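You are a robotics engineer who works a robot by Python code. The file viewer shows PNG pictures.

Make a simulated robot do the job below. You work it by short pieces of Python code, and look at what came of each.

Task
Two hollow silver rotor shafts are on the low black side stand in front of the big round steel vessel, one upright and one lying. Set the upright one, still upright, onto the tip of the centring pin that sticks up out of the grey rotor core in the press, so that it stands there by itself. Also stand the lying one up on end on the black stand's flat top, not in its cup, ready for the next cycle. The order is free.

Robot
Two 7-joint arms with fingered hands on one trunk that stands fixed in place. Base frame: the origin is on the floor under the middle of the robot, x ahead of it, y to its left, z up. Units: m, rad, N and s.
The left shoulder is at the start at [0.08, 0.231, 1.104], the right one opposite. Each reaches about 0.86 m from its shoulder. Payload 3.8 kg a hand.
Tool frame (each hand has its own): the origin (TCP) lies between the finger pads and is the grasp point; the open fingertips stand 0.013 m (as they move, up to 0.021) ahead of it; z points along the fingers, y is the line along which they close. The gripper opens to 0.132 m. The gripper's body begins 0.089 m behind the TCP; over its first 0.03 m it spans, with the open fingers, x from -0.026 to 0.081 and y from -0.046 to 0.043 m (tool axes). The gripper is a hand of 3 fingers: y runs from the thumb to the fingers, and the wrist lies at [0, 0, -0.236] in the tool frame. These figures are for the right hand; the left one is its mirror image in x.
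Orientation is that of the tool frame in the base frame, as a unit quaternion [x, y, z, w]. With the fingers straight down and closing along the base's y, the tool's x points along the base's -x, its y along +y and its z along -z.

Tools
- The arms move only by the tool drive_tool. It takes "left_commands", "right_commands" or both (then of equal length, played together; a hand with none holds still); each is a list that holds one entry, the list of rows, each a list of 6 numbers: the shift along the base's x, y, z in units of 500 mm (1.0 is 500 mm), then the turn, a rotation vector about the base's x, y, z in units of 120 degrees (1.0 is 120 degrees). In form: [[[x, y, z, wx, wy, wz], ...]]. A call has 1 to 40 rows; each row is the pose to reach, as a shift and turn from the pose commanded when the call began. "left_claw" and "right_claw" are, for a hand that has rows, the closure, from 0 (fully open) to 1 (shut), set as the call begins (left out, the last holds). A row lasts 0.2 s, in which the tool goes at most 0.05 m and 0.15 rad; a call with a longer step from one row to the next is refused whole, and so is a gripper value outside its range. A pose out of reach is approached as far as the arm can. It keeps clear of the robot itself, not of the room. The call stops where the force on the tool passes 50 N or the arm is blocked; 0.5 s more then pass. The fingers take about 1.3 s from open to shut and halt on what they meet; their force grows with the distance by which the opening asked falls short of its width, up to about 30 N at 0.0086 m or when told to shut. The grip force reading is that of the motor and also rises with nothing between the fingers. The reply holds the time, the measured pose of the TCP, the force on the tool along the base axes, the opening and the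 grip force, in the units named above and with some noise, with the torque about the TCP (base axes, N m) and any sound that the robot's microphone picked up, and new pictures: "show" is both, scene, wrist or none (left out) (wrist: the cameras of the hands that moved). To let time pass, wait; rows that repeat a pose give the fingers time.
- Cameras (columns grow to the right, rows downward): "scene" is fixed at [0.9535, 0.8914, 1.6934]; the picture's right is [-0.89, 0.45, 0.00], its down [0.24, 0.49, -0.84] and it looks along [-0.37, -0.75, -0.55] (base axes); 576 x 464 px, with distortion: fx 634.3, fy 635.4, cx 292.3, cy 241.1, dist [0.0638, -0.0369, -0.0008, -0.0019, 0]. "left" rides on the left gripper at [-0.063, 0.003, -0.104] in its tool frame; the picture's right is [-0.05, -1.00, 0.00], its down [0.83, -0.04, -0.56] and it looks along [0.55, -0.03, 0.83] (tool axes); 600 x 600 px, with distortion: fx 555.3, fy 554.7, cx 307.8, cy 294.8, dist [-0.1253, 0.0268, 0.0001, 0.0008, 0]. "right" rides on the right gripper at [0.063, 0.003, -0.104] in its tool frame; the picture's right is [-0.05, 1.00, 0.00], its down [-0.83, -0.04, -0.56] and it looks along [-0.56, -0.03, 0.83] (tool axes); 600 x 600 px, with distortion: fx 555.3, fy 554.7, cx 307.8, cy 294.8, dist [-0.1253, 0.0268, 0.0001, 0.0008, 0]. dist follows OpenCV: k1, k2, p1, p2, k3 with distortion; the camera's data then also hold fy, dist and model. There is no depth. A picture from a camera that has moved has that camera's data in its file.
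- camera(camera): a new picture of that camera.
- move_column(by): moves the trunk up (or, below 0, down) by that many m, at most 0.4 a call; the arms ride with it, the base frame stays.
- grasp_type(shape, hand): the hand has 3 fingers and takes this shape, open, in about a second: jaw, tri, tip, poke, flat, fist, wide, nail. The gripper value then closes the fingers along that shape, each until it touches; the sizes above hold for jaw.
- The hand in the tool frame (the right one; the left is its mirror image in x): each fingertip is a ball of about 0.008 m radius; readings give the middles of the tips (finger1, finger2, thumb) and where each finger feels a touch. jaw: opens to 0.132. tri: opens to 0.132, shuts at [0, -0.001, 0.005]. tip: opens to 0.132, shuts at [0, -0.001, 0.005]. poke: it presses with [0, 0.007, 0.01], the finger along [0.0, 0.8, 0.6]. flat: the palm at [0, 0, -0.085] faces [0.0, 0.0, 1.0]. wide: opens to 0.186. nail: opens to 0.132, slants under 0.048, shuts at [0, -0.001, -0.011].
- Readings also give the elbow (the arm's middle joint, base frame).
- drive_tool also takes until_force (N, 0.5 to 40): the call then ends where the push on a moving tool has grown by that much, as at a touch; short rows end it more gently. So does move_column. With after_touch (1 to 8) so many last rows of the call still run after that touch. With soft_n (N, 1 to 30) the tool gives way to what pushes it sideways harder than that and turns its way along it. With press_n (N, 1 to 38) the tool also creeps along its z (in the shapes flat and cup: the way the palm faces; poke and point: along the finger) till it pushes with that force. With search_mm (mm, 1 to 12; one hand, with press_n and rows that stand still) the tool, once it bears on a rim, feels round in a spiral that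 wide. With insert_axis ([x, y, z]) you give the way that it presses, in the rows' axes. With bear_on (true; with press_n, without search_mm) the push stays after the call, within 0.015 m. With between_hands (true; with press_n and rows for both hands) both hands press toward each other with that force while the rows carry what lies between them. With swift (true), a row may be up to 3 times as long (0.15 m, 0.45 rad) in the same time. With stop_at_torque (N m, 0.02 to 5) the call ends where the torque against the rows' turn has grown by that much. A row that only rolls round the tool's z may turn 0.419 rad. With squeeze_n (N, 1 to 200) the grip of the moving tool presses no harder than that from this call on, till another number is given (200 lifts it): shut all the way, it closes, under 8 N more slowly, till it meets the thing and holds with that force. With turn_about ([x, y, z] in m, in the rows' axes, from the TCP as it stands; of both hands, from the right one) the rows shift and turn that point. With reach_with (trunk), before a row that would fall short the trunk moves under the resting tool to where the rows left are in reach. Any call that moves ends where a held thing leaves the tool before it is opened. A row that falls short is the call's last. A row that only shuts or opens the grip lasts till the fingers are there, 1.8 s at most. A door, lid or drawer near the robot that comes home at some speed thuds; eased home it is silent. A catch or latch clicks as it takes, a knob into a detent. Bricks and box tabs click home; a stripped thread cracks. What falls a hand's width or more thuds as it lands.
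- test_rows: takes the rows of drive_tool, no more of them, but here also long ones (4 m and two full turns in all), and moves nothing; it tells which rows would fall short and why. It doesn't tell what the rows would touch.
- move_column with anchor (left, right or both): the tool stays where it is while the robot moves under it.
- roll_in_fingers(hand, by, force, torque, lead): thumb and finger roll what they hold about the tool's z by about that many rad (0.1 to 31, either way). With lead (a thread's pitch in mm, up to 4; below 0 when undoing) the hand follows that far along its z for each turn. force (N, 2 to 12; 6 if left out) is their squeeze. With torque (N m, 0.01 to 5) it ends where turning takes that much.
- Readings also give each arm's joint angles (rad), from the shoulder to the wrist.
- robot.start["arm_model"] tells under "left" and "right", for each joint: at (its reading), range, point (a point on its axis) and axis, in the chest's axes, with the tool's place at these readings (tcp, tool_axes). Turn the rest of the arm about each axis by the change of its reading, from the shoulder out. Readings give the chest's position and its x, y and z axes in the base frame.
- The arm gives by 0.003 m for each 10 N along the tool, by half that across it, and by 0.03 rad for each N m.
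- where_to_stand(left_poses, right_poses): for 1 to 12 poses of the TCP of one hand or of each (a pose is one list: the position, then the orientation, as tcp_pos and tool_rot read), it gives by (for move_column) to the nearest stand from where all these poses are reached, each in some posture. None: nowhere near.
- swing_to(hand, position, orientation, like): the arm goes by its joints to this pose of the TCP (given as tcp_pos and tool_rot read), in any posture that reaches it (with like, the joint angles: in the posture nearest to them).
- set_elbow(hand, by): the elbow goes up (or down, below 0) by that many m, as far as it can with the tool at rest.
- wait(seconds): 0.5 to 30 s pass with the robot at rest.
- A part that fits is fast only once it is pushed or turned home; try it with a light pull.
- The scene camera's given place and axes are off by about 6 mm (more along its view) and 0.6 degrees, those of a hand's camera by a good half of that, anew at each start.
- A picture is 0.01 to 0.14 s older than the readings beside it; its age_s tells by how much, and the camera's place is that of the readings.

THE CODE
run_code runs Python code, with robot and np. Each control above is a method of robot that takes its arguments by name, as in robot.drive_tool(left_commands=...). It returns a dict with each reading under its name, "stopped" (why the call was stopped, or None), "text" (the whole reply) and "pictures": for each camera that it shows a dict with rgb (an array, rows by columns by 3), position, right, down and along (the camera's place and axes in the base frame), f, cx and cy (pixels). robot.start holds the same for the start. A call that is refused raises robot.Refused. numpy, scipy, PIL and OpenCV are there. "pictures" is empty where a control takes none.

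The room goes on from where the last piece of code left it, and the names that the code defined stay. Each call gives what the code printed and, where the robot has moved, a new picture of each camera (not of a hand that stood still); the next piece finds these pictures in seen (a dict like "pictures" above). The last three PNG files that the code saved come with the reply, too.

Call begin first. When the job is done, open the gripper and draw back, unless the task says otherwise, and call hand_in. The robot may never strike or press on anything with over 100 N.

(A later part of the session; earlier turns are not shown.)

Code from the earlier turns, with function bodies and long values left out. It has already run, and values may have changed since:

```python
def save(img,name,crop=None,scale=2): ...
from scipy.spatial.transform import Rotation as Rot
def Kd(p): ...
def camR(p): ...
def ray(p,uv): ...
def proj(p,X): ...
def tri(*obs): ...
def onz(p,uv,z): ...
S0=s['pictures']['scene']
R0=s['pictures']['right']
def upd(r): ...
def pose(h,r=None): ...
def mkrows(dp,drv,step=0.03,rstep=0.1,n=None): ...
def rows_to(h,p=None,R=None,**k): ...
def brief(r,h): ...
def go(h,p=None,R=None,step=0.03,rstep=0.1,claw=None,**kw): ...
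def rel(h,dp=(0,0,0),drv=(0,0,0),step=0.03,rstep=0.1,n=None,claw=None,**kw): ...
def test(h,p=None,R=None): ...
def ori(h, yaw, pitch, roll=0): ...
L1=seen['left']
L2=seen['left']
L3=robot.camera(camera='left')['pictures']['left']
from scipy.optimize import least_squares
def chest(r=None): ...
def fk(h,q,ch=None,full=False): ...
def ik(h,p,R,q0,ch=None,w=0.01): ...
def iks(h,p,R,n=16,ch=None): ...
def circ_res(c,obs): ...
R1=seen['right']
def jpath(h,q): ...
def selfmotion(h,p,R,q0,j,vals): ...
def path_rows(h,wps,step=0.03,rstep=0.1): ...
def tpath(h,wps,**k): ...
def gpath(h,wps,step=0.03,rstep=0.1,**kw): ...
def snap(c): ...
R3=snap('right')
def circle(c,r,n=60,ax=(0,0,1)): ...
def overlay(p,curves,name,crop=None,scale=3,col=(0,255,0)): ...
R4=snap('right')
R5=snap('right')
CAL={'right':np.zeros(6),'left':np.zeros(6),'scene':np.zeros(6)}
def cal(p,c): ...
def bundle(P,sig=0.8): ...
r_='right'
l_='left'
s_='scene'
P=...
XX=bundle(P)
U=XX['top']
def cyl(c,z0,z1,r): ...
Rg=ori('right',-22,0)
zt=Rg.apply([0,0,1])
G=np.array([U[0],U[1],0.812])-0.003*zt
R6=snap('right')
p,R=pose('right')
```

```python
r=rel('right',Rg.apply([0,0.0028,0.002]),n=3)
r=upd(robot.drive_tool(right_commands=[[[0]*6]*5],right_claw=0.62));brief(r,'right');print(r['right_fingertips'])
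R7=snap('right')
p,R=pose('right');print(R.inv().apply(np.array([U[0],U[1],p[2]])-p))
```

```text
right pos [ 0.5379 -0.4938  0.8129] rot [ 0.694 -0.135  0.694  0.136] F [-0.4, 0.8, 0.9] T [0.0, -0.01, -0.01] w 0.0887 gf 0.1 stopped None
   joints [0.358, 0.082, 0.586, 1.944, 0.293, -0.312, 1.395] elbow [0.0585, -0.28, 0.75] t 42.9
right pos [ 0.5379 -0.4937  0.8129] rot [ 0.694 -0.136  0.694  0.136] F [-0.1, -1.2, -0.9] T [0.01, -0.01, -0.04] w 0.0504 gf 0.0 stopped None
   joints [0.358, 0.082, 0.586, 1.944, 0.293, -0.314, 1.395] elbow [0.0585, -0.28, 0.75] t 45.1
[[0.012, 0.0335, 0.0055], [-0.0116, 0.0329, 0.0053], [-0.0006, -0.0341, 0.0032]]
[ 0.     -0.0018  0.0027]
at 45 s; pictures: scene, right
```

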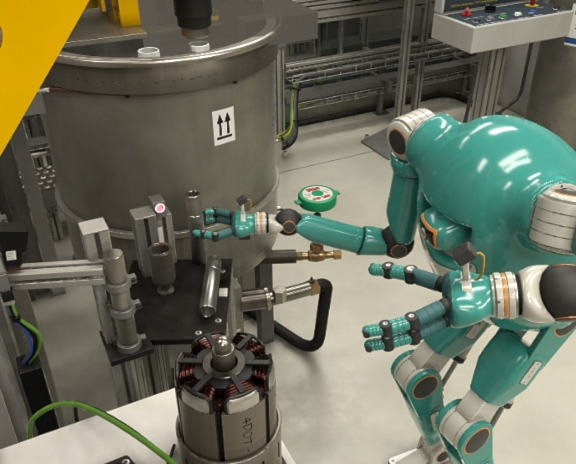

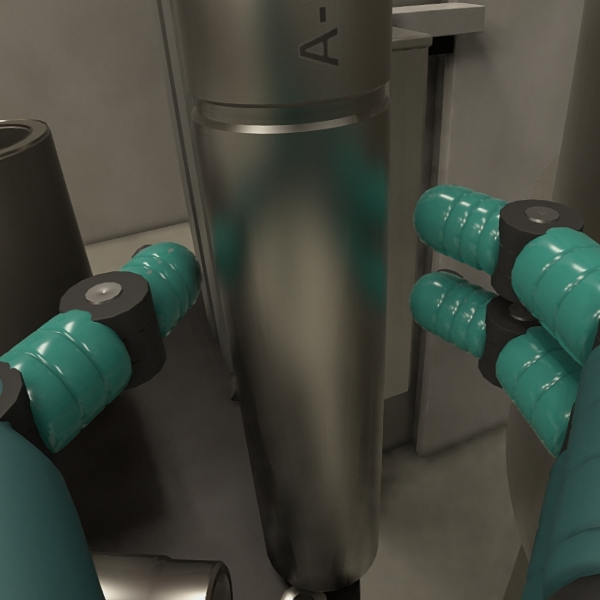

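```python
r=rel('right',Rg.apply([0,-0.0012,0.0]),n=2)
r=upd(robot.drive_tool(right_commands=[[[0]*6]*8],right_claw=1.0,squeeze_n=5));brief(r,'right');print(r['right_fingertips'])
r=upd(robot.drive_tool(right_commands=[[[0]*6]*5],right_claw=1.0,squeeze_n=200));brief(r,'right');print(r['text'])
R8=snap('right');PG=pose('right')
```

```text
right pos [ 0.5391 -0.4941  0.8127] rot [ 0.694 -0.136  0.694  0.136] F [0.0, -0.1, -0.1] T [0.01, -0.05, -0.01] w 0.0504 gf 0.0 stopped None
   joints [0.358, 0.082, 0.586, 1.943, 0.293, -0.309, 1.395] elbow [0.0585, -0.28, 0.75] t 45.8
right pos [ 0.5391 -0.4939  0.8126] rot [ 0.693 -0.135  0.695  0.136] F [0.6, 1.5, -0.5] T [0.02, 0.0, 0.03] w 0.0366 gf 4.8 stopped None
   joints [0.358, 0.082, 0.585, 1.943, 0.293, -0.311, 1.395] elbow [0.0585, -0.28, 0.75] t 48.4
[[0.012, 0.0265, 0.005], [-0.0119, 0.0257, 0.0049], [0.0005, -0.0278, 0.0049]]
right pos [ 0.5396 -0.494   0.8126] rot [ 0.693 -0.136  0.694  0.136] F [1.3, 0.9, -0.1] T [0.04, -0.01, -0.05] w 0.0354 gf 30.1 stopped None
   joints [0.36, 0.08, 0.586, 1.941, 0.293, -0.311, 1.395] elbow [0.0571, -0.2775, 0.7499] t 49.5
clock: 49.5
left_tcp_pos: [0.5469, 0.3301, 1.1511]
left_tool_rot: [0.23, 0.73, -0.19, 0.615]
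left_force: [0.1, -0.7, -0.5]
left_mean force: [-0.14, -0.11, -0.02]
left_torque: [0.0, 0.02, 0.02]
left_gripper_width: 0.1319
left_grip_force: 0.1
left_shape: jaw
left_fingertips: [[-0.0124, 0.0742, 0.0049], [0.0117, 0.0735, 0.005], [0.0, -0.0754, 0.0038]]
left_joint angles: [2.274, 2.142, -1.677, 2.072, -0.578, 0.321, -2.316]
left_elbow: [0.0721, 0.5496, 1.1638]
right_tcp_pos: [0.5396, -0.494, 0.8126]
right_tool_rot: [0.693, -0.136, 0.694, 0.136]
right_force: [1.3, 0.9, -0.1]
right_mean force: [1.32, 0.99, -0.15]
right_torque: [0.04, -0.01, -0.05]
right_gripper_width: 0.0354
right_grip_force: 30.1
right_shape: jaw
right_fingertips: [[0.0121, 0.0253, 0.0051], [-0.012, 0.0254, 0.0055], [0.0, -0.0263, 0.0037]]
right_touch: [[0.0122, 0.0207, 0.0051], [-0.0113, 0.0186, 0.0052], [0.0, -0.0204, 0.0038]]
right_joint angles: [0.36, 0.08, 0.586, 1.941, 0.293, -0.311, 1.395]
right_elbow: [0.0571, -0.2775, 0.7499]
right joints allow a turn about the tool's z of: [3.491, -6.283]
trunk travel left (down, up): [-0.382, 0.099]
chest position: [0.0396, 0.0014, 1.083]
chest axes: [[0.8991, 0.0, -0.4378], [0.0, 1.0, -0.0001], [0.4378, 0.0001, 0.8991]]
at 50 s; pictures: scene, right
```

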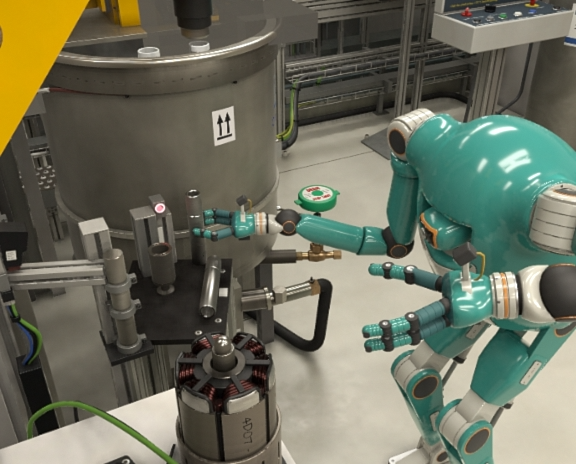

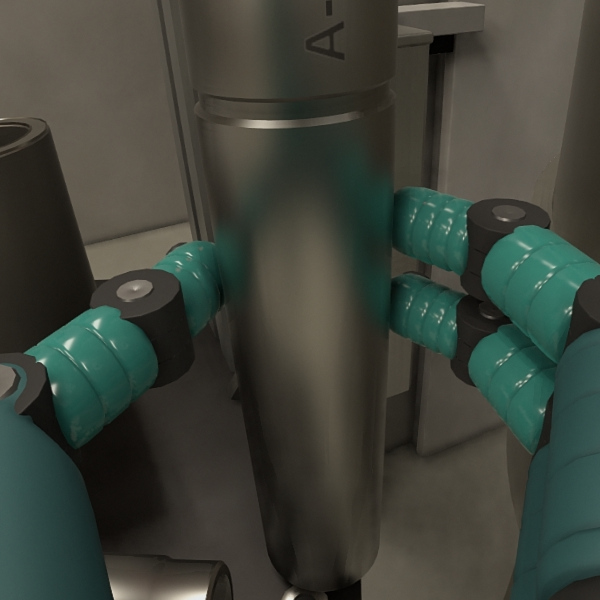

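```python
r=rel('right',[0,0,0.03],step=0.005)
r=upd(robot.wait(seconds=1));brief(r,'right');print(r['right_mean force'],r.get('right_touch'))
R9=snap('right')
```

```text
right pos [ 0.5382 -0.4943  0.8423] rot [ 0.694 -0.135  0.694  0.135] F [0.1, 0.2, -9.4] T [0.01, 0.05, -0.02] w 0.0354 gf 29.7 stopped None
   joints [0.372, 0.096, 0.597, 2.025, 0.246, -0.414, 1.454] elbow [0.0625, -0.2808, 0.7517] t 51.0
right pos [ 0.5382 -0.4944  0.8418] rot [ 0.694 -0.135  0.694  0.135] F [-0.2, -0.7, -9.1] T [0.01, 0.04, -0.03] w 0.0358 gf 30.1 stopped None
   joints [0.37, 0.096, 0.597, 2.025, 0.246, -0.41, 1.454] elbow [0.0625, -0.2808, 0.7517] t 52.0
[0.1, 0.03, -9.45] [[0.0123, 0.0201, 0.0051], [-0.0114, 0.0195, 0.0049], [0.0004, -0.0194, 0.004]]
at 52 s; pictures: scene, right
```

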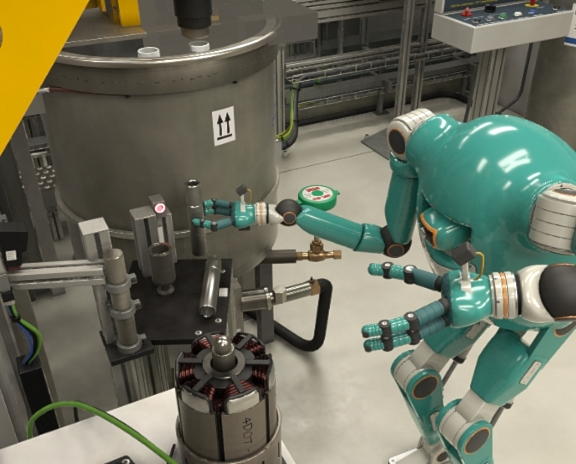

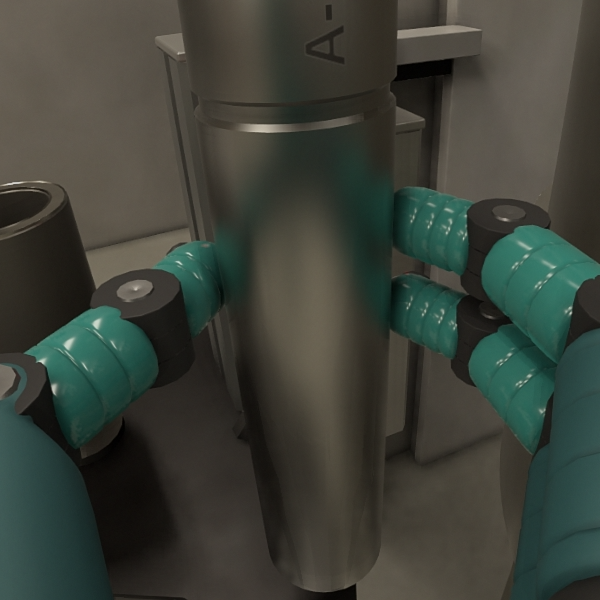

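```python
r=gpath('right',[([0.538,-0.49,1.0],Rg),([0.58,-0.42,1.12],ori('right',-12,0))],step=0.02)
print('sensor',tri((L2,(85,230)),(L3,(52,375))))
r=upd(robot.set_elbow(hand='left',by=-0.25));brief(r,'left')
tpath('left',[([0.63,0.31,1.08],ori('left',-55,-10))])
```

```text
16 every row is in reach
right fingertips at the last pose, as now bent (base frame): [[0.581, -0.444, 1.133], [0.581, -0.444, 1.109], [0.59, -0.394, 1.121]]
right pos [ 0.5823 -0.4191  1.1219] rot [ 0.701 -0.075  0.705  0.072] F [-0.4, 0.2, -10.3] T [0.01, 0.01, 0.0] w 0.0358 gf 29.7 stopped None
   joints [0.965, 0.454, 0.593, 2.306, 0.251, -1.363, 1.597] elbow [0.2655, -0.3518, 0.8355] t 56.4
sensor (array([0.7437, 0.3866, 0.9393]), [0.0006, 0.0006])
left pos [0.549  0.3284 1.1515] rot [ 0.231  0.73  -0.191  0.614] F [-0.1, -0.6, 0.1] T [-0.01, 0.02, -0.02] w 0.1319 gf 0.1 stopped None
   joints [2.916, 2.203, -2.176, 2.056, -1.016, 0.459, -1.976] elbow [0.0833, 0.5529, 1.1145] t 58.1
5 left hand would fall short: row 2, 3, 4, 5 (row 2: joint 1, 7 at its end (1 is at the shoulder); short by 0.007 m and 0.035 rad; another posture of the arm reaches the last pose; with reach_with the robot looks for a place from which the rows are in reach)
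left fingertips at the last pose, as now bent (base frame): [[0.691, 0.351, 1.091], [0.694, 0.348, 1.067], [0.569, 0.266, 1.079]]
at 58 s; pictures: scene, right
```

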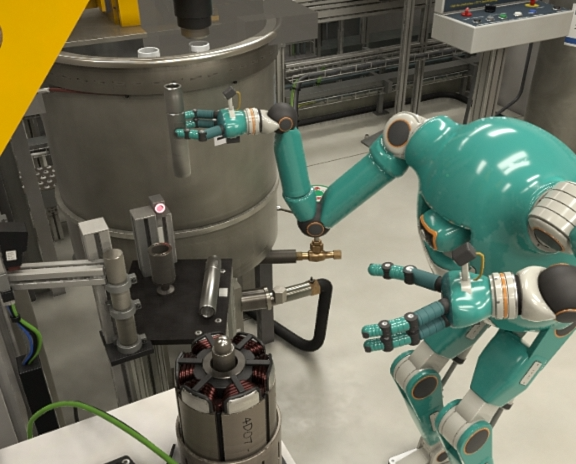

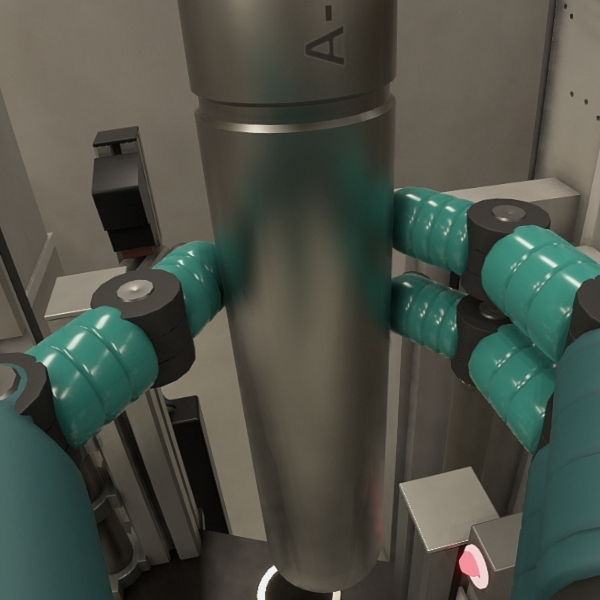

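```python
pL=np.array([0.60,0.33,1.13]);RL=ori('left',-50,0)
for q0 in ([0.98,0.9,0.3,1.6,-1.2,1.1,-2.4],[1.62,1.66,-1.45,1.6,-2.4,-0.9,-0.6],[2.2,1.6,-2.0,1.6,-1.9,-0.5,-1.0]):
    q,e=ik('left',pL,RL,np.array(q0));print(q.round(2),e);jpath('left',q)
```

```text
[ 0.87  1.03  0.44  1.65 -1.21  1.09 -2.21] 1.9742113671786548e-05
[0.5486 0.3274 1.151 ] [0.0842 0.5533 1.1136] [0.3575 0.4604 1.1917]
[0.557  0.3156 1.1755] [0.1004 0.5492 1.1515] [0.3682 0.445  1.2343]
[0.5668 0.2849 1.1922] [0.1275 0.541  1.178 ] [0.385  0.4169 1.2658]
[0.5751 0.2439 1.2002] [0.1616 0.5309 1.1902] [0.4044 0.3839 1.2845]
[0.58   0.2019 1.2019] [0.1979 0.5206 1.1866] [0.4231 0.3542 1.2917]
[0.5817 0.1681 1.2008] [0.2315 0.5115 1.1675] [0.4399 0.3351 1.2896]
[0.583  0.1506 1.1995] [0.2578 0.5045 1.1345] [0.4545 0.3321 1.2795]
[0.587  0.1557 1.1968] [0.2728 0.4998 1.0904] [0.4667 0.3488 1.2609]
[0.5945 0.1873 1.1885] [0.2735 0.4969 1.0389] [0.474  0.3861 1.2311]
[0.6019 0.2463 1.1679] [0.2578 0.495  0.9844] [0.4708 0.442  1.1875]
[0.6  0.33 1.13] [0.2251 0.4925 0.9317] [0.4481 0.5111 1.13  ]
[ 1.73  1.89 -1.37  1.69 -2.7  -0.69 -0.22] 6.480299916204579e-05
[0.5486 0.3274 1.151 ] [0.0842 0.5533 1.1136] [0.3575 0.4604 1.1917]
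[0.5733 0.3644 1.1613] [0.0841 0.5527 1.1264] [0.3637 0.4693 1.1921]
[0.5914 0.393  1.176 ] [0.0864 0.5515 1.1383] [0.371  0.4767 1.1919]
[0.6044 0.411  1.1922] [0.0908 0.5501 1.1488] [0.3792 0.4829 1.1905]
[0.6134 0.418  1.2067] [0.097  0.5484 1.1576] [0.3884 0.488  1.1879]
[0.6191 0.4147 1.2163] [0.1048 0.5466 1.1645] [0.3983 0.4923 1.1835]
[0.6219 0.403  1.2184] [0.1137 0.5449 1.1692] [0.4086 0.4961 1.1771]
[0.6218 0.3856 1.2112] [0.1233 0.5433 1.1716] [0.4192 0.4996 1.1687]
[0.6184 0.3655 1.1938] [0.1333 0.542  1.1716] [0.4295 0.5031 1.158 ]
[0.6112 0.3461 1.1664] [0.1432 0.5411 1.1692] [0.4393 0.5068 1.1451]
[0.6  0.33 1.13] [0.1525 0.5405 1.1645] [0.4481 0.5111 1.13  ]
[ 2.31  1.89 -1.97  1.68 -2.69 -0.7  -0.26] 0.00014365395424065087
[0.5486 0.3274 1.151 ] [0.0842 0.5533 1.1136] [0.3575 0.4604 1.1917]
[0.5744 0.3591 1.1585] [0.0874 0.5528 1.1233] [0.3663 0.4669 1.1887]
[0.5938 0.3846 1.1699] [0.0916 0.552  1.1325] [0.3751 0.473  1.1852]
[0.6077 0.4019 1.1831] [0.0967 0.5509 1.1408] [0.3842 0.4788 1.1811]
[0.6169 0.41   1.1954] [0.1028 0.5496 1.1483] [0.3933 0.4843 1.1764]
[0.6223 0.409  1.2042] [0.1097 0.548  1.1549] [0.4025 0.4894 1.1709]
[0.6244 0.3999 1.2069] [0.1174 0.5463 1.1605] [0.4118 0.4942 1.1645]
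[0.6233 0.3848 1.2017] [0.1256 0.5445 1.165 ] [0.4211 0.4988 1.1573]
[0.6191 0.3661 1.1872] [0.1344 0.5425 1.1683] [0.4303 0.5031 1.1492]
[0.6115 0.3469 1.1631] [0.1436 0.5405 1.1705] [0.4393 0.5072 1.1401]
[0.6  0.33 1.13] [0.1532 0.5384 1.1714] [0.4481 0.5111 1.13  ]
at 58 s; pictures: none, as the robot has not moved
```

```python
r=upd(robot.swing_to(hand='left',position=list(pL),orientation=list(RL.as_quat()),like=[1.73,1.89,-1.37,1.69,-2.7,-0.69,-0.22]));brief(r,'left')
L4=snap('left')
tpath('left',[([0.64,0.31,1.07],ori('left',-58,-12))])
```

```text
left pos [0.6007 0.3291 1.1275] rot [ 0.3    0.642 -0.301  0.638] F [-0.1, 0.1, -0.5] T [-0.08, -0.03, 0.0] w 0.1319 gf 0.1 stopped None
   joints [1.927, 1.883, -1.592, 1.681, -2.693, -0.696, -0.246] elbow [0.1551, 0.5415, 1.1694] t 61.3
3 every row is in reach
left fingertips at the last pose, as now bent (base frame): [[0.703, 0.348, 1.085], [0.706, 0.344, 1.062], [0.578, 0.267, 1.073]]
at 61 s; pictures: scene, right, left
```

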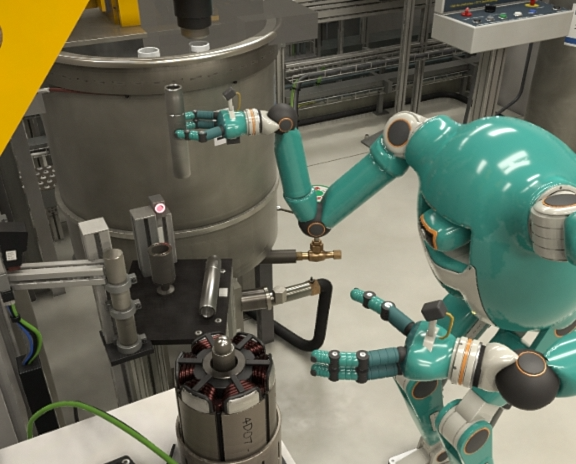

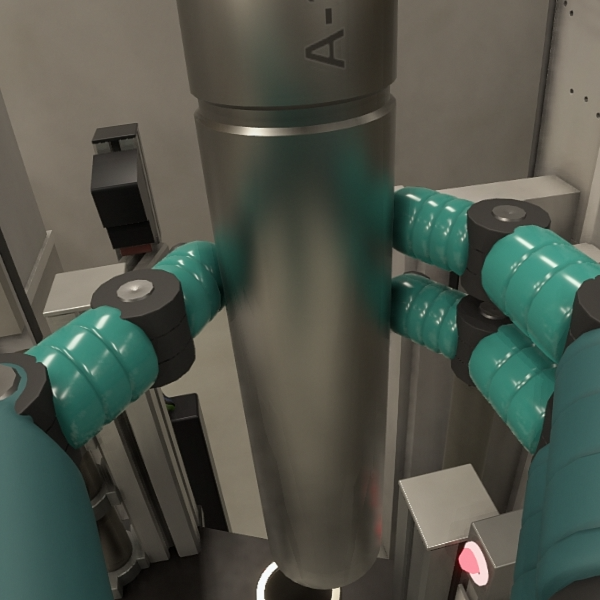

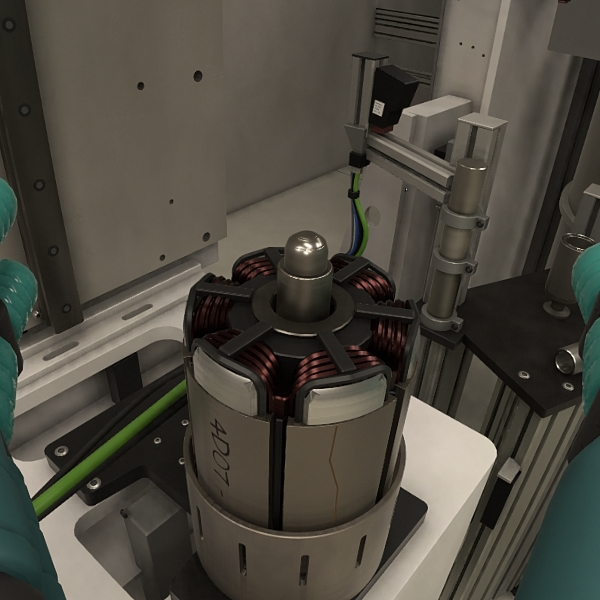

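```python
r=gpath('left',[([0.64,0.315,1.07],ori('left',-58,-12))],step=0.015,rstep=0.05)
L5=snap('left')
u=proj(L5,[0.717,0.182,1.01])[0].astype(int);print(u)
c5=(u[0]-80,u[1]-80,u[0]+80,u[1]+80);save(L5['rgb'],'a.png',crop=c5,scale=6);print(c5)
u=proj(L4,[0.717,0.182,1.01])[0].astype(int);print(u)
c4=(u[0]-80,u[1]-80,u[0]+80,u[1]+80);save(L4['rgb'],'b.png',crop=c4,scale=6);print(c4)
```

```text
6 every row is in reach
left fingertips at the last pose, as now bent (base frame): [[0.703, 0.353, 1.085], [0.706, 0.349, 1.062], [0.578, 0.272, 1.073]]
left pos [0.6399 0.3157 1.0737] rot [ 0.304  0.551 -0.374  0.681] F [0.2, -0.2, -0.4] T [-0.04, -0.02, 0.0] w 0.1319 gf 0.0 stopped None
   joints [1.663, 1.6, -1.525, 1.395, -2.395, -1.021, -0.578] elbow [0.2307, 0.5213, 1.1205] t 63.0
[312 285]
(np.int64(232), np.int64(205), np.int64(392), np.int64(365))
[306 273]
(np.int64(226), np.int64(193), np.int64(386), np.int64(353))
at 63 s; pictures: scene, right, left, a.png, b.png
```

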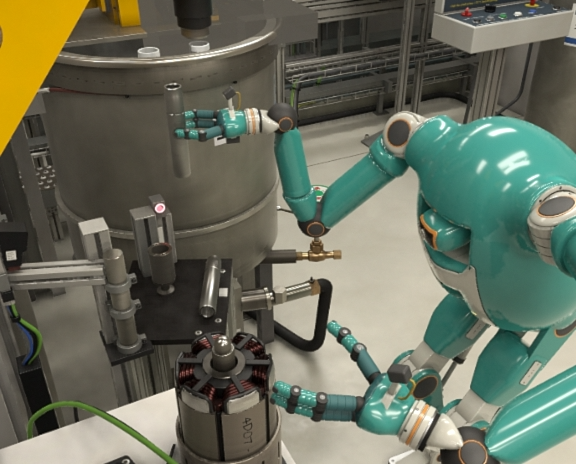

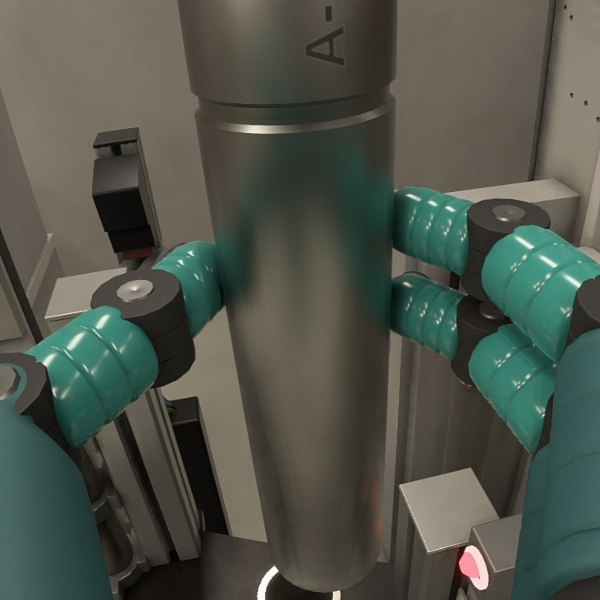

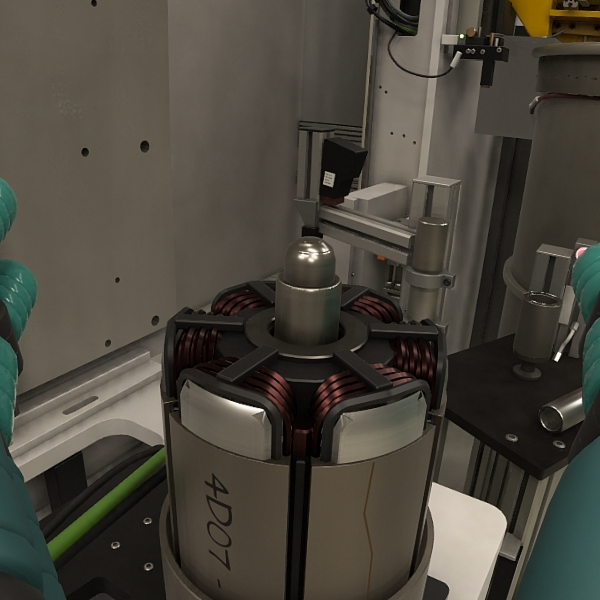

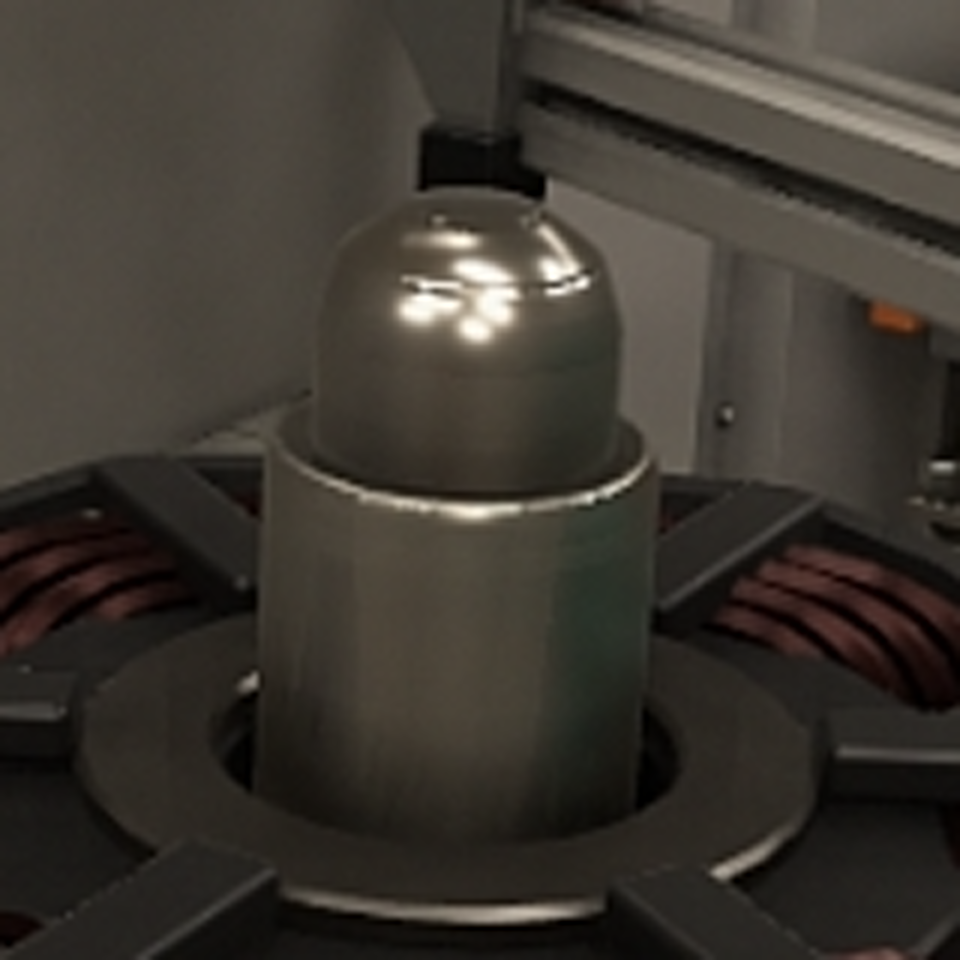

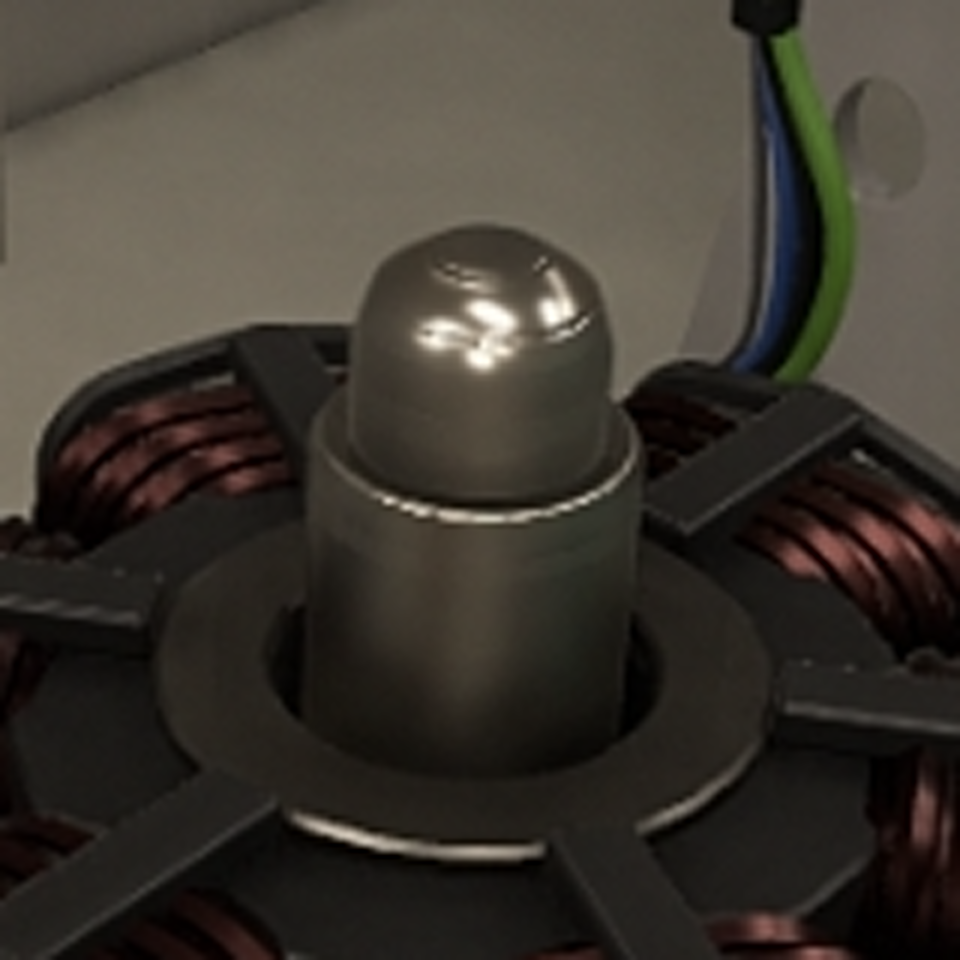

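```python
P.pop('pin',None);P.pop('corner',None)
P['sh']=[(l_,L5,(308.4,279.9)),(l_,L4,(304.4,266.8)),(l_,L2,(304,166)),(s_,S0,(222.9,347.6))]
P['A']+=[(l_,L4,(568,386.5)),(l_,L5,(559,444))]
P['B']+=[(l_,L4,(524,375)),(l_,L5,(511,438))]
P['cyl']+=[(l_,L4,(472,164)),(l_,L5,(432,221))]
P['cup']+=[(l_,L5,(541,298))]
XX=bundle(P);SH=XX['sh']
def pinc(): return [circle(SH,0.017),circle(SH,0.013),circle(SH+[0,0,0.012],0.013),circle(SH+[0,0,0.022],0.002)]
overlay(cal(L5,'left'),pinc(),'a.png',crop=c5,scale=6)
overlay(cal(L2,'left'),pinc(),'b.png',crop=(250,120,360,230),scale=8)
```

```text
D [ 0.5218 -0.4783  0.7078] [ 0.1  0.5 -0.3  0.2 -0.1  0.3  0.4 -0.3]
C [ 0.5054 -0.4254  0.7061] [ 0.1  0.5 -0.2  0.6  0.3 -0.2 -1.1 -0.6]
top [ 0.5404 -0.493   0.9116] [ 0.2 -0.1  0.4 -0.5 -0.3  0.3  1.   0.7]
cup [ 0.6623 -0.4124  0.8282] [ 0.  -0.2 -1.3 -3.   0.2  0.6  0.4 -0.2  0.3  0.5  1.1  1. ]
A [ 0.5859 -0.2434  0.7032] [ 0.1 -0.3  0.1 -1.  -0.5 -0.2 -0.1 -0.2]
B [ 0.6429 -0.2238  0.7025] [-0.1 -0.3  0.1 -1.  -1.   0.1  0.2 -0.6]
cyl [ 0.795  -0.2519  0.952 ] [-0.4 -0.  -0.4  0.5 -0.4  0.4  1.9 -1.7 -1.6  0.7  0.3  0.2]
sh [0.7183 0.1796 1.0148] [ 0.3 -0.9 -0.9  1.2  0.6  0.1  0.   0.1]
right [-0.0001 -0.0033 -0.0048 -0.0021  0.0008  0.0067]
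left [ 0.0011 -0.0014  0.0011  0.002   0.0048  0.0028]
scene [-0.0003  0.0004  0.0064  0.0014  0.      0.002 ]
at 63 s; pictures: a.png, b.png
```

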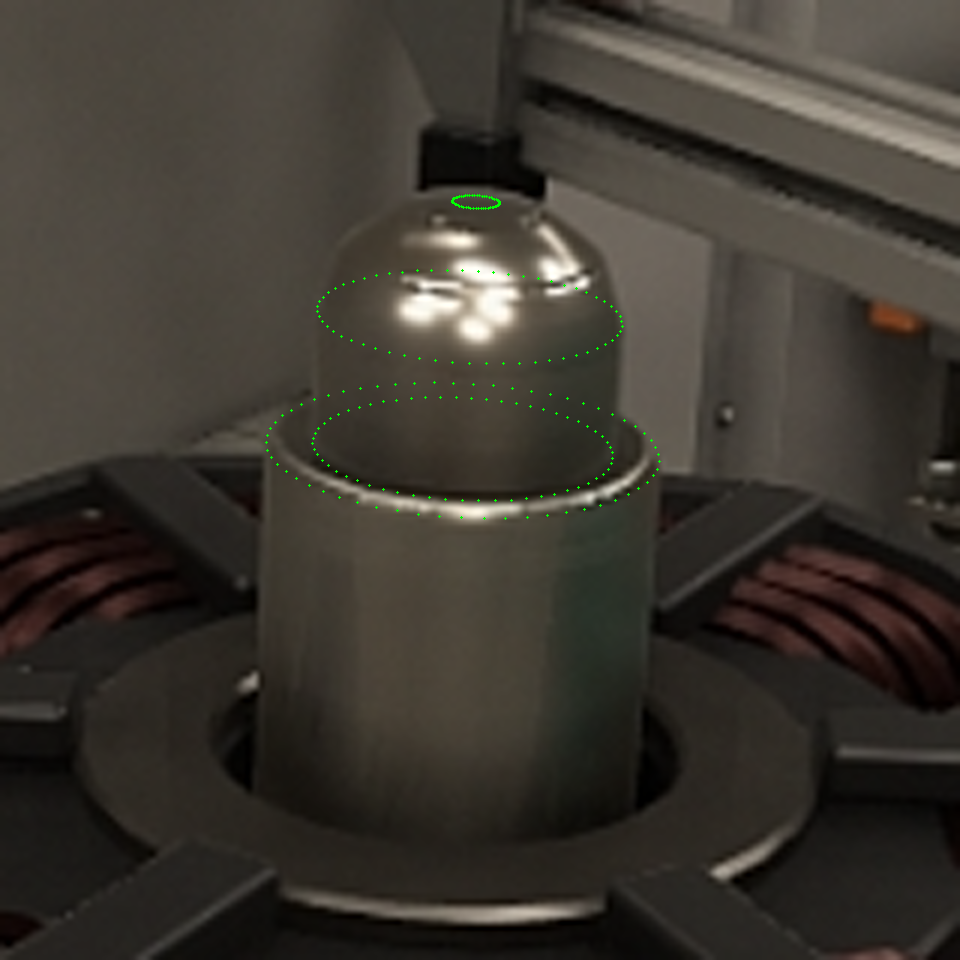

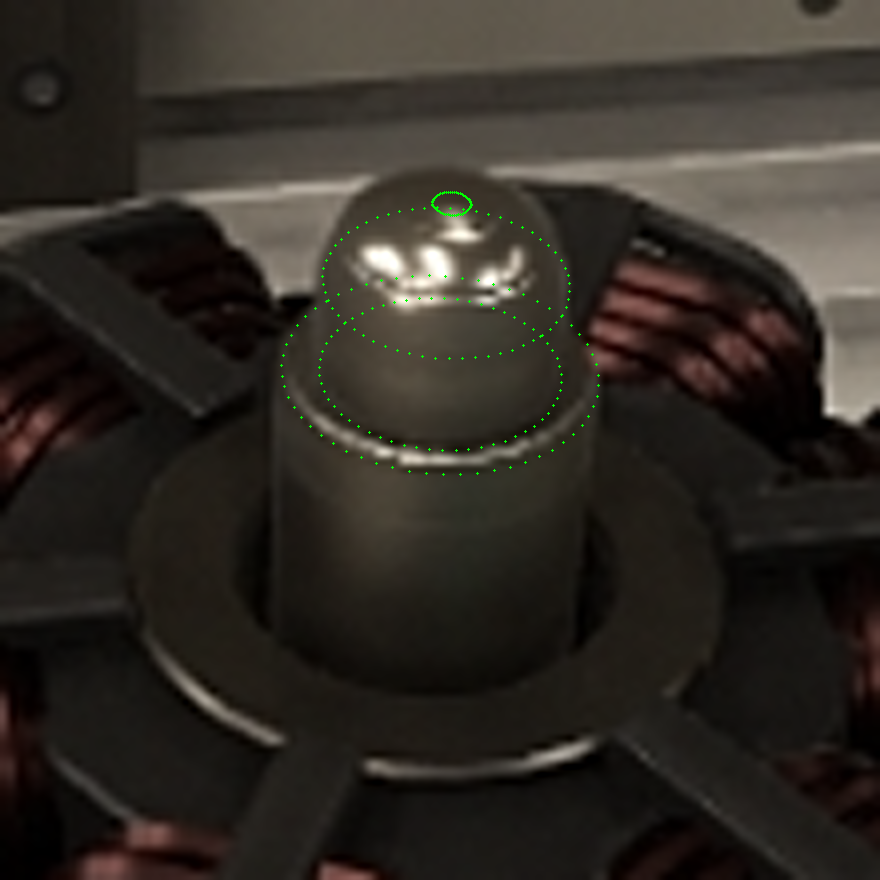

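```python
Rp=ori('right',32,0);zp=Rp.apply([0,0,1])
H=np.array([SH[0],SH[1],1.175])-0.004*zp
r=gpath('right',[([0.64,-0.2,1.17],ori('right',5,0)),([0.66,0.03,1.18],ori('right',25,0)),(H-0.05*zp,Rp)],step=0.02,rstep=0.05)
```

```text
31 every row is in reach
right fingertips at the last pose, as now bent (base frame): [[0.689, 0.131, 1.187], [0.689, 0.131, 1.163], [0.661, 0.174, 1.175]]
right pos [0.6718 0.1497 1.175 ] rot [ 0.68   0.195  0.679 -0.196] F [0.1, 1.2, -10.4] T [0.0, 0.02, -0.02] w 0.0358 gf 30.0 stopped None
   joints [1.573, -0.068, -0.161, 1.592, 0.014, -1.042, 1.791] elbow [0.3501, -0.1113, 0.9389] t 70.5
at 70 s; pictures: scene, right
```

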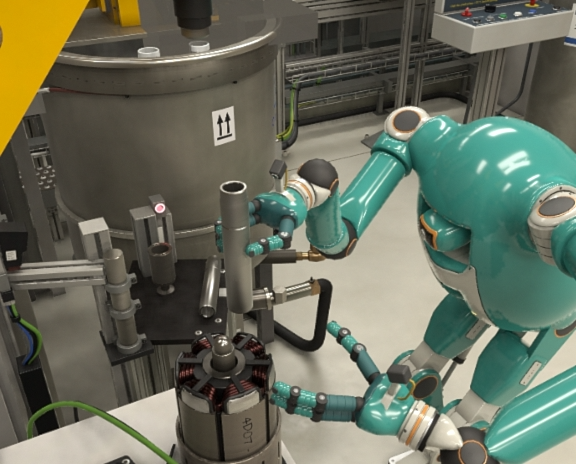

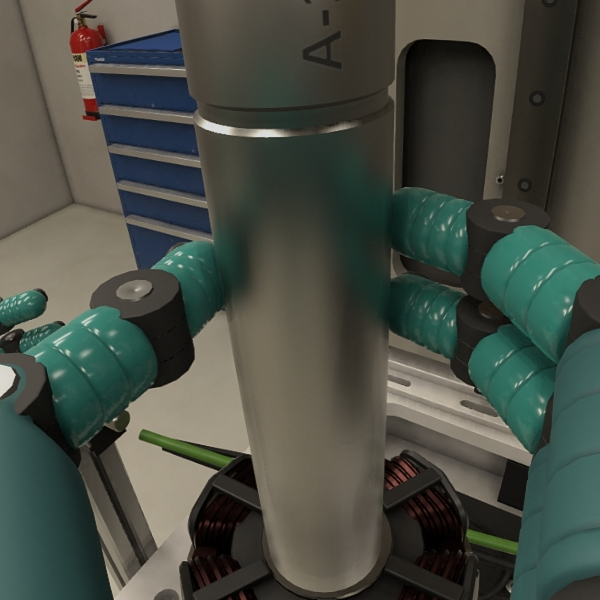

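```python
r=gpath('right',[(H,Rp),(H-[0,0,0.015],Rp)],step=0.01,rstep=0.05)
r=upd(robot.wait(seconds=1));brief(r,'right');print(r['right_mean force'],r['left_tcp_pos'])
L6=snap('left');S1=snap('scene');R10=snap('right')
def axisc(): return [circle(SH+[0,0,z],0.019) for z in (0.038,0.08,0.12,0.18,0.243)]
overlay(cal(L6,'left'),pinc()+axisc(),'a.png',crop=(200,0,440,360),scale=3)
overlay(cal(S1,'scene'),pinc()+axisc(),'b.png',crop=(170,180,290,380),scale=6)
```

```text
8 every row is in reach
right fingertips at the last pose, as now bent (base frame): [[0.731, 0.159, 1.172], [0.731, 0.159, 1.148], [0.704, 0.201, 1.16]]
right pos [0.7146 0.1784 1.1615] rot [ 0.68   0.193  0.68  -0.194] F [0.1, -0.1, -9.1] T [-0.01, 0.06, 0.02] w 0.0358 gf 29.9 stopped None
   joints [1.649, -0.075, -0.15, 1.339, 0.009, -0.859, 1.81] elbow [0.357, -0.1054, 0.9599] t 72.6
right pos [0.7164 0.1767 1.1597] rot [ 0.68   0.194  0.679 -0.195] F [0.4, -0.3, -9.8] T [-0.01, 0.05, 0.03] w 0.0358 gf 30.0 stopped None
   joints [1.649, -0.073, -0.15, 1.339, 0.01, -0.859, 1.808] elbow [0.3579, -0.1018, 0.9606] t 73.6
[-0.19, 0.06, -9.69] [0.6413, 0.3159, 1.0717]
at 74 s; pictures: scene, right, a.png, b.png
```

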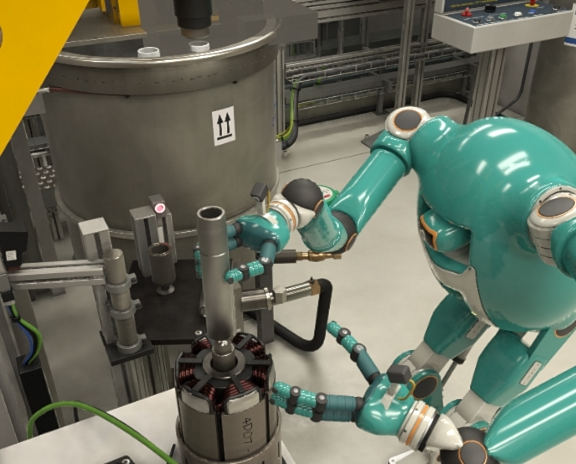

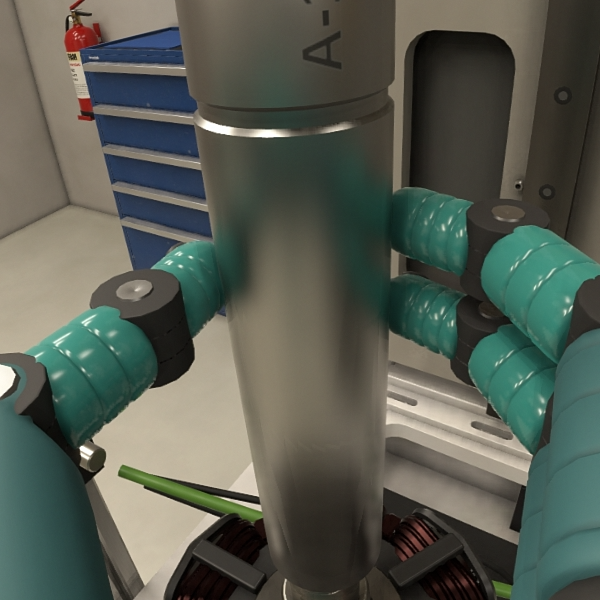

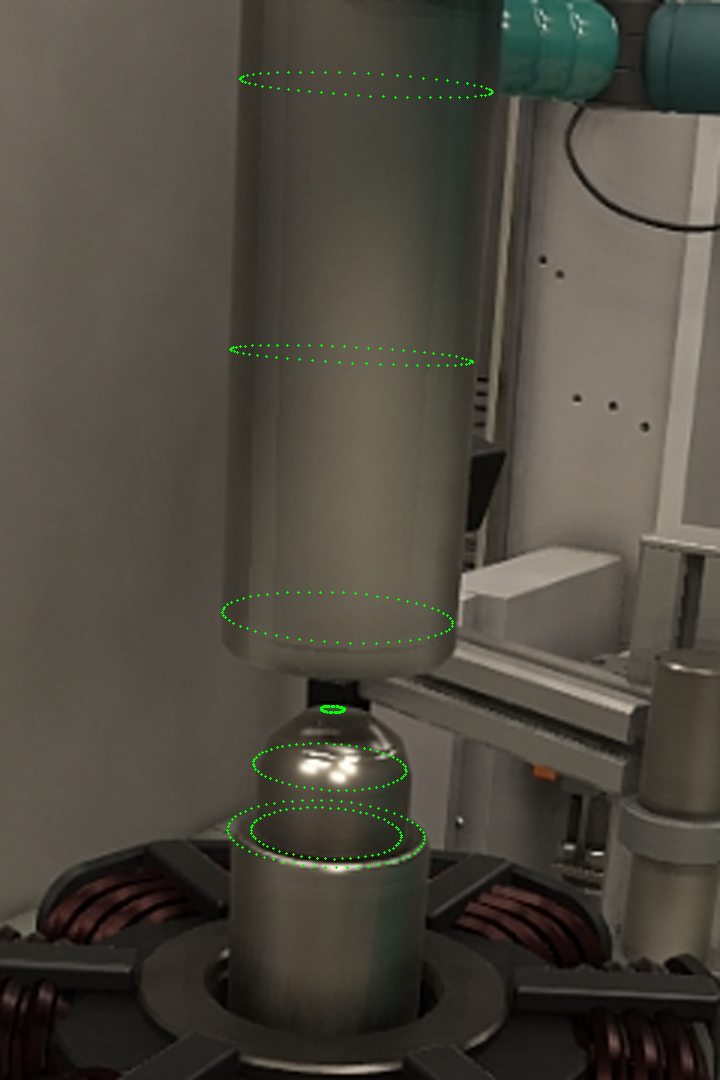

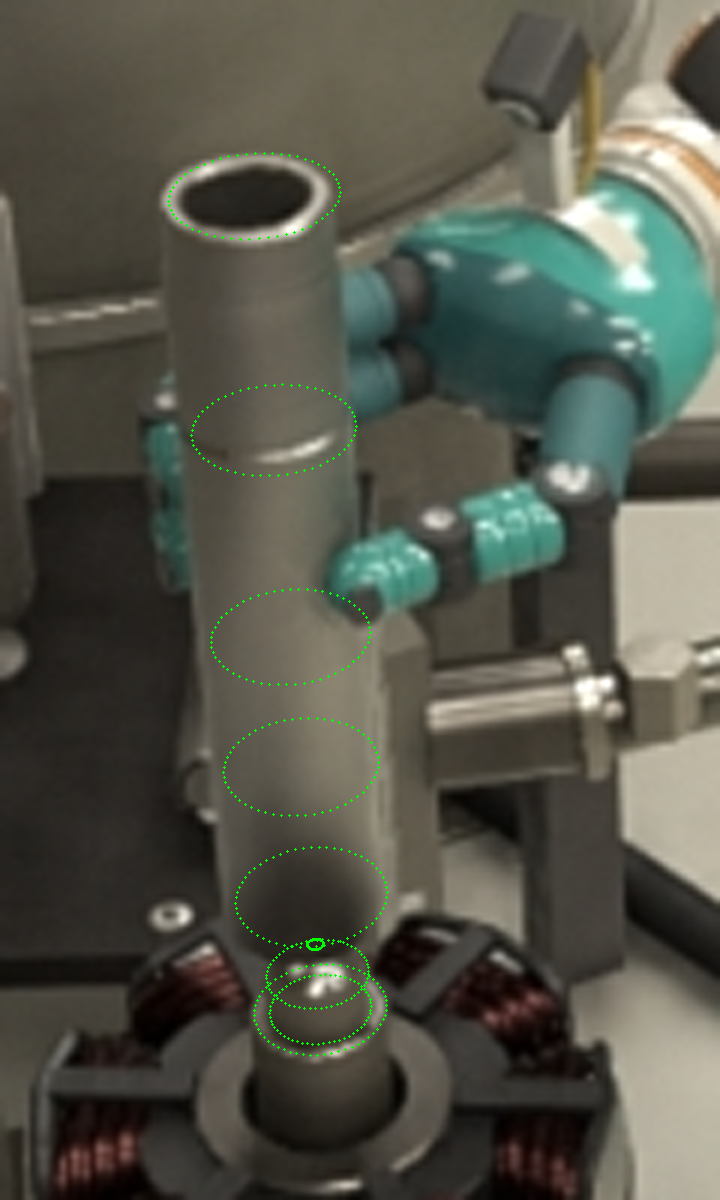

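```python
def mf(h='right',t=0.6):
    r=upd(robot.wait(seconds=t));print('pos',r[h+'_tcp_pos'],'meanF',r[h+'_mean force'],'T',r[h+'_torque'],'w',r[h+'_gripper_width']);return r
r=rel('right',Rp.apply([0,-0.001,0])+[0,0,-0.006],n=3)
r=rel('right',[0,0,-0.012],step=0.001,until_force=3)
mf()
L7=snap('left');save(L7['rgb'],'a.png',crop=(220,140,400,360),scale=4)
```

```text
right pos [0.7146 0.1771 1.1523] rot [ 0.681  0.194  0.679 -0.196] F [-1.3, 0.2, -10.0] T [0.0, 0.04, -0.01] w 0.0358 gf 30.5 stopped None
   joints [1.634, -0.08, -0.155, 1.346, 0.0, -0.852, 1.81] elbow [0.3539, -0.1041, 0.9537] t 74.4
right pos [0.7148 0.1797 1.1411] rot [ 0.681  0.194  0.679 -0.195] F [-0.3, 0.4, -9.7] T [-0.04, 0.06, -0.03] w 0.0358 gf 30.0 stopped None
   joints [1.607, -0.087, -0.161, 1.351, -0.009, -0.834, 1.806] elbow [0.3485, -0.1042, 0.9467] t 77.5
pos [0.7147, 0.1798, 1.1412] meanF [-0.01, 0.13, -9.84] T [-0.06, 0.05, -0.02] w 0.0358
at 78 s; pictures: scene, right, a.png
```

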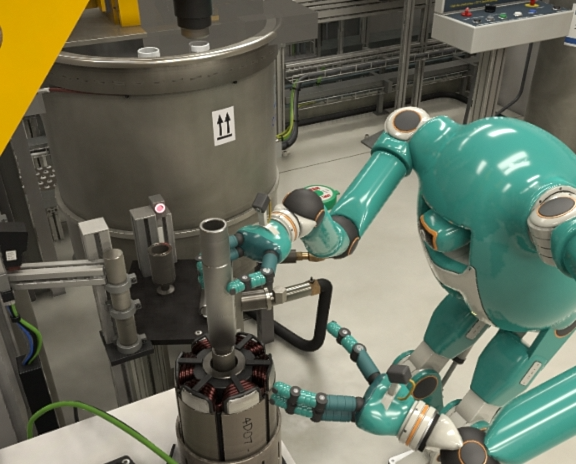

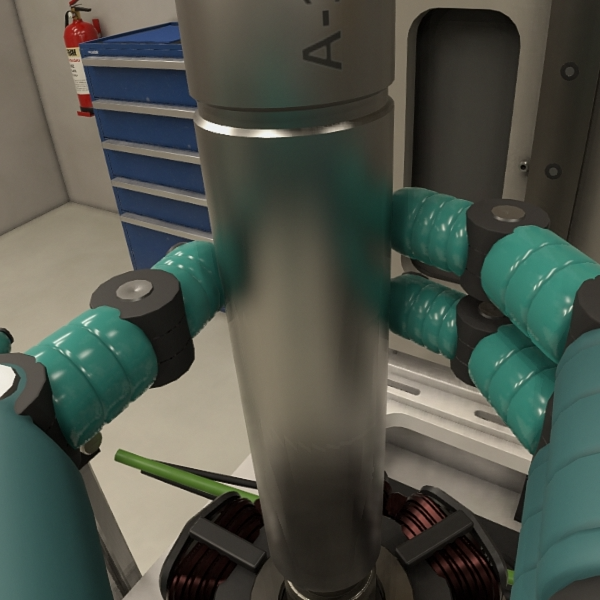

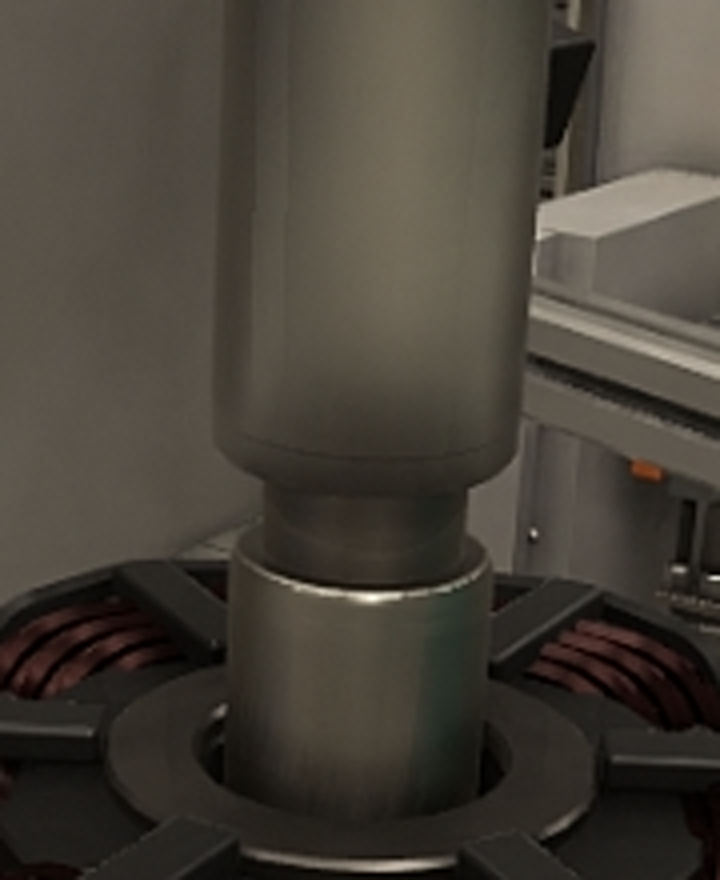

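```python
r=rel('right',[0,0,-0.018],step=0.0007,until_force=5)
mf()
L7=snap('left');save(L7['rgb'],'a.png',crop=(220,140,400,360),scale=4)
```

```text
right pos [0.715  0.1774 1.1273] rot [ 0.68   0.194  0.679 -0.195] F [-0.2, -0.5, -6.6] T [-0.04, 0.07, 0.0] w 0.0358 gf 29.6 stopped stopped in row 25 (right hand): the force on the tool changed by as much as was asked; the commanded pose now lies on the row's line, as far along as the tool got
   joints [1.574, -0.093, -0.166, 1.358, -0.017, -0.813, 1.801] elbow [0.3448, -0.1059, 0.9378] t 83.5
pos [0.7148, 0.1776, 1.1273] meanF [-0.71, -0.01, -6.44] T [-0.06, 0.02, -0.02] w 0.0358
at 84 s; pictures: scene, right, a.png
```

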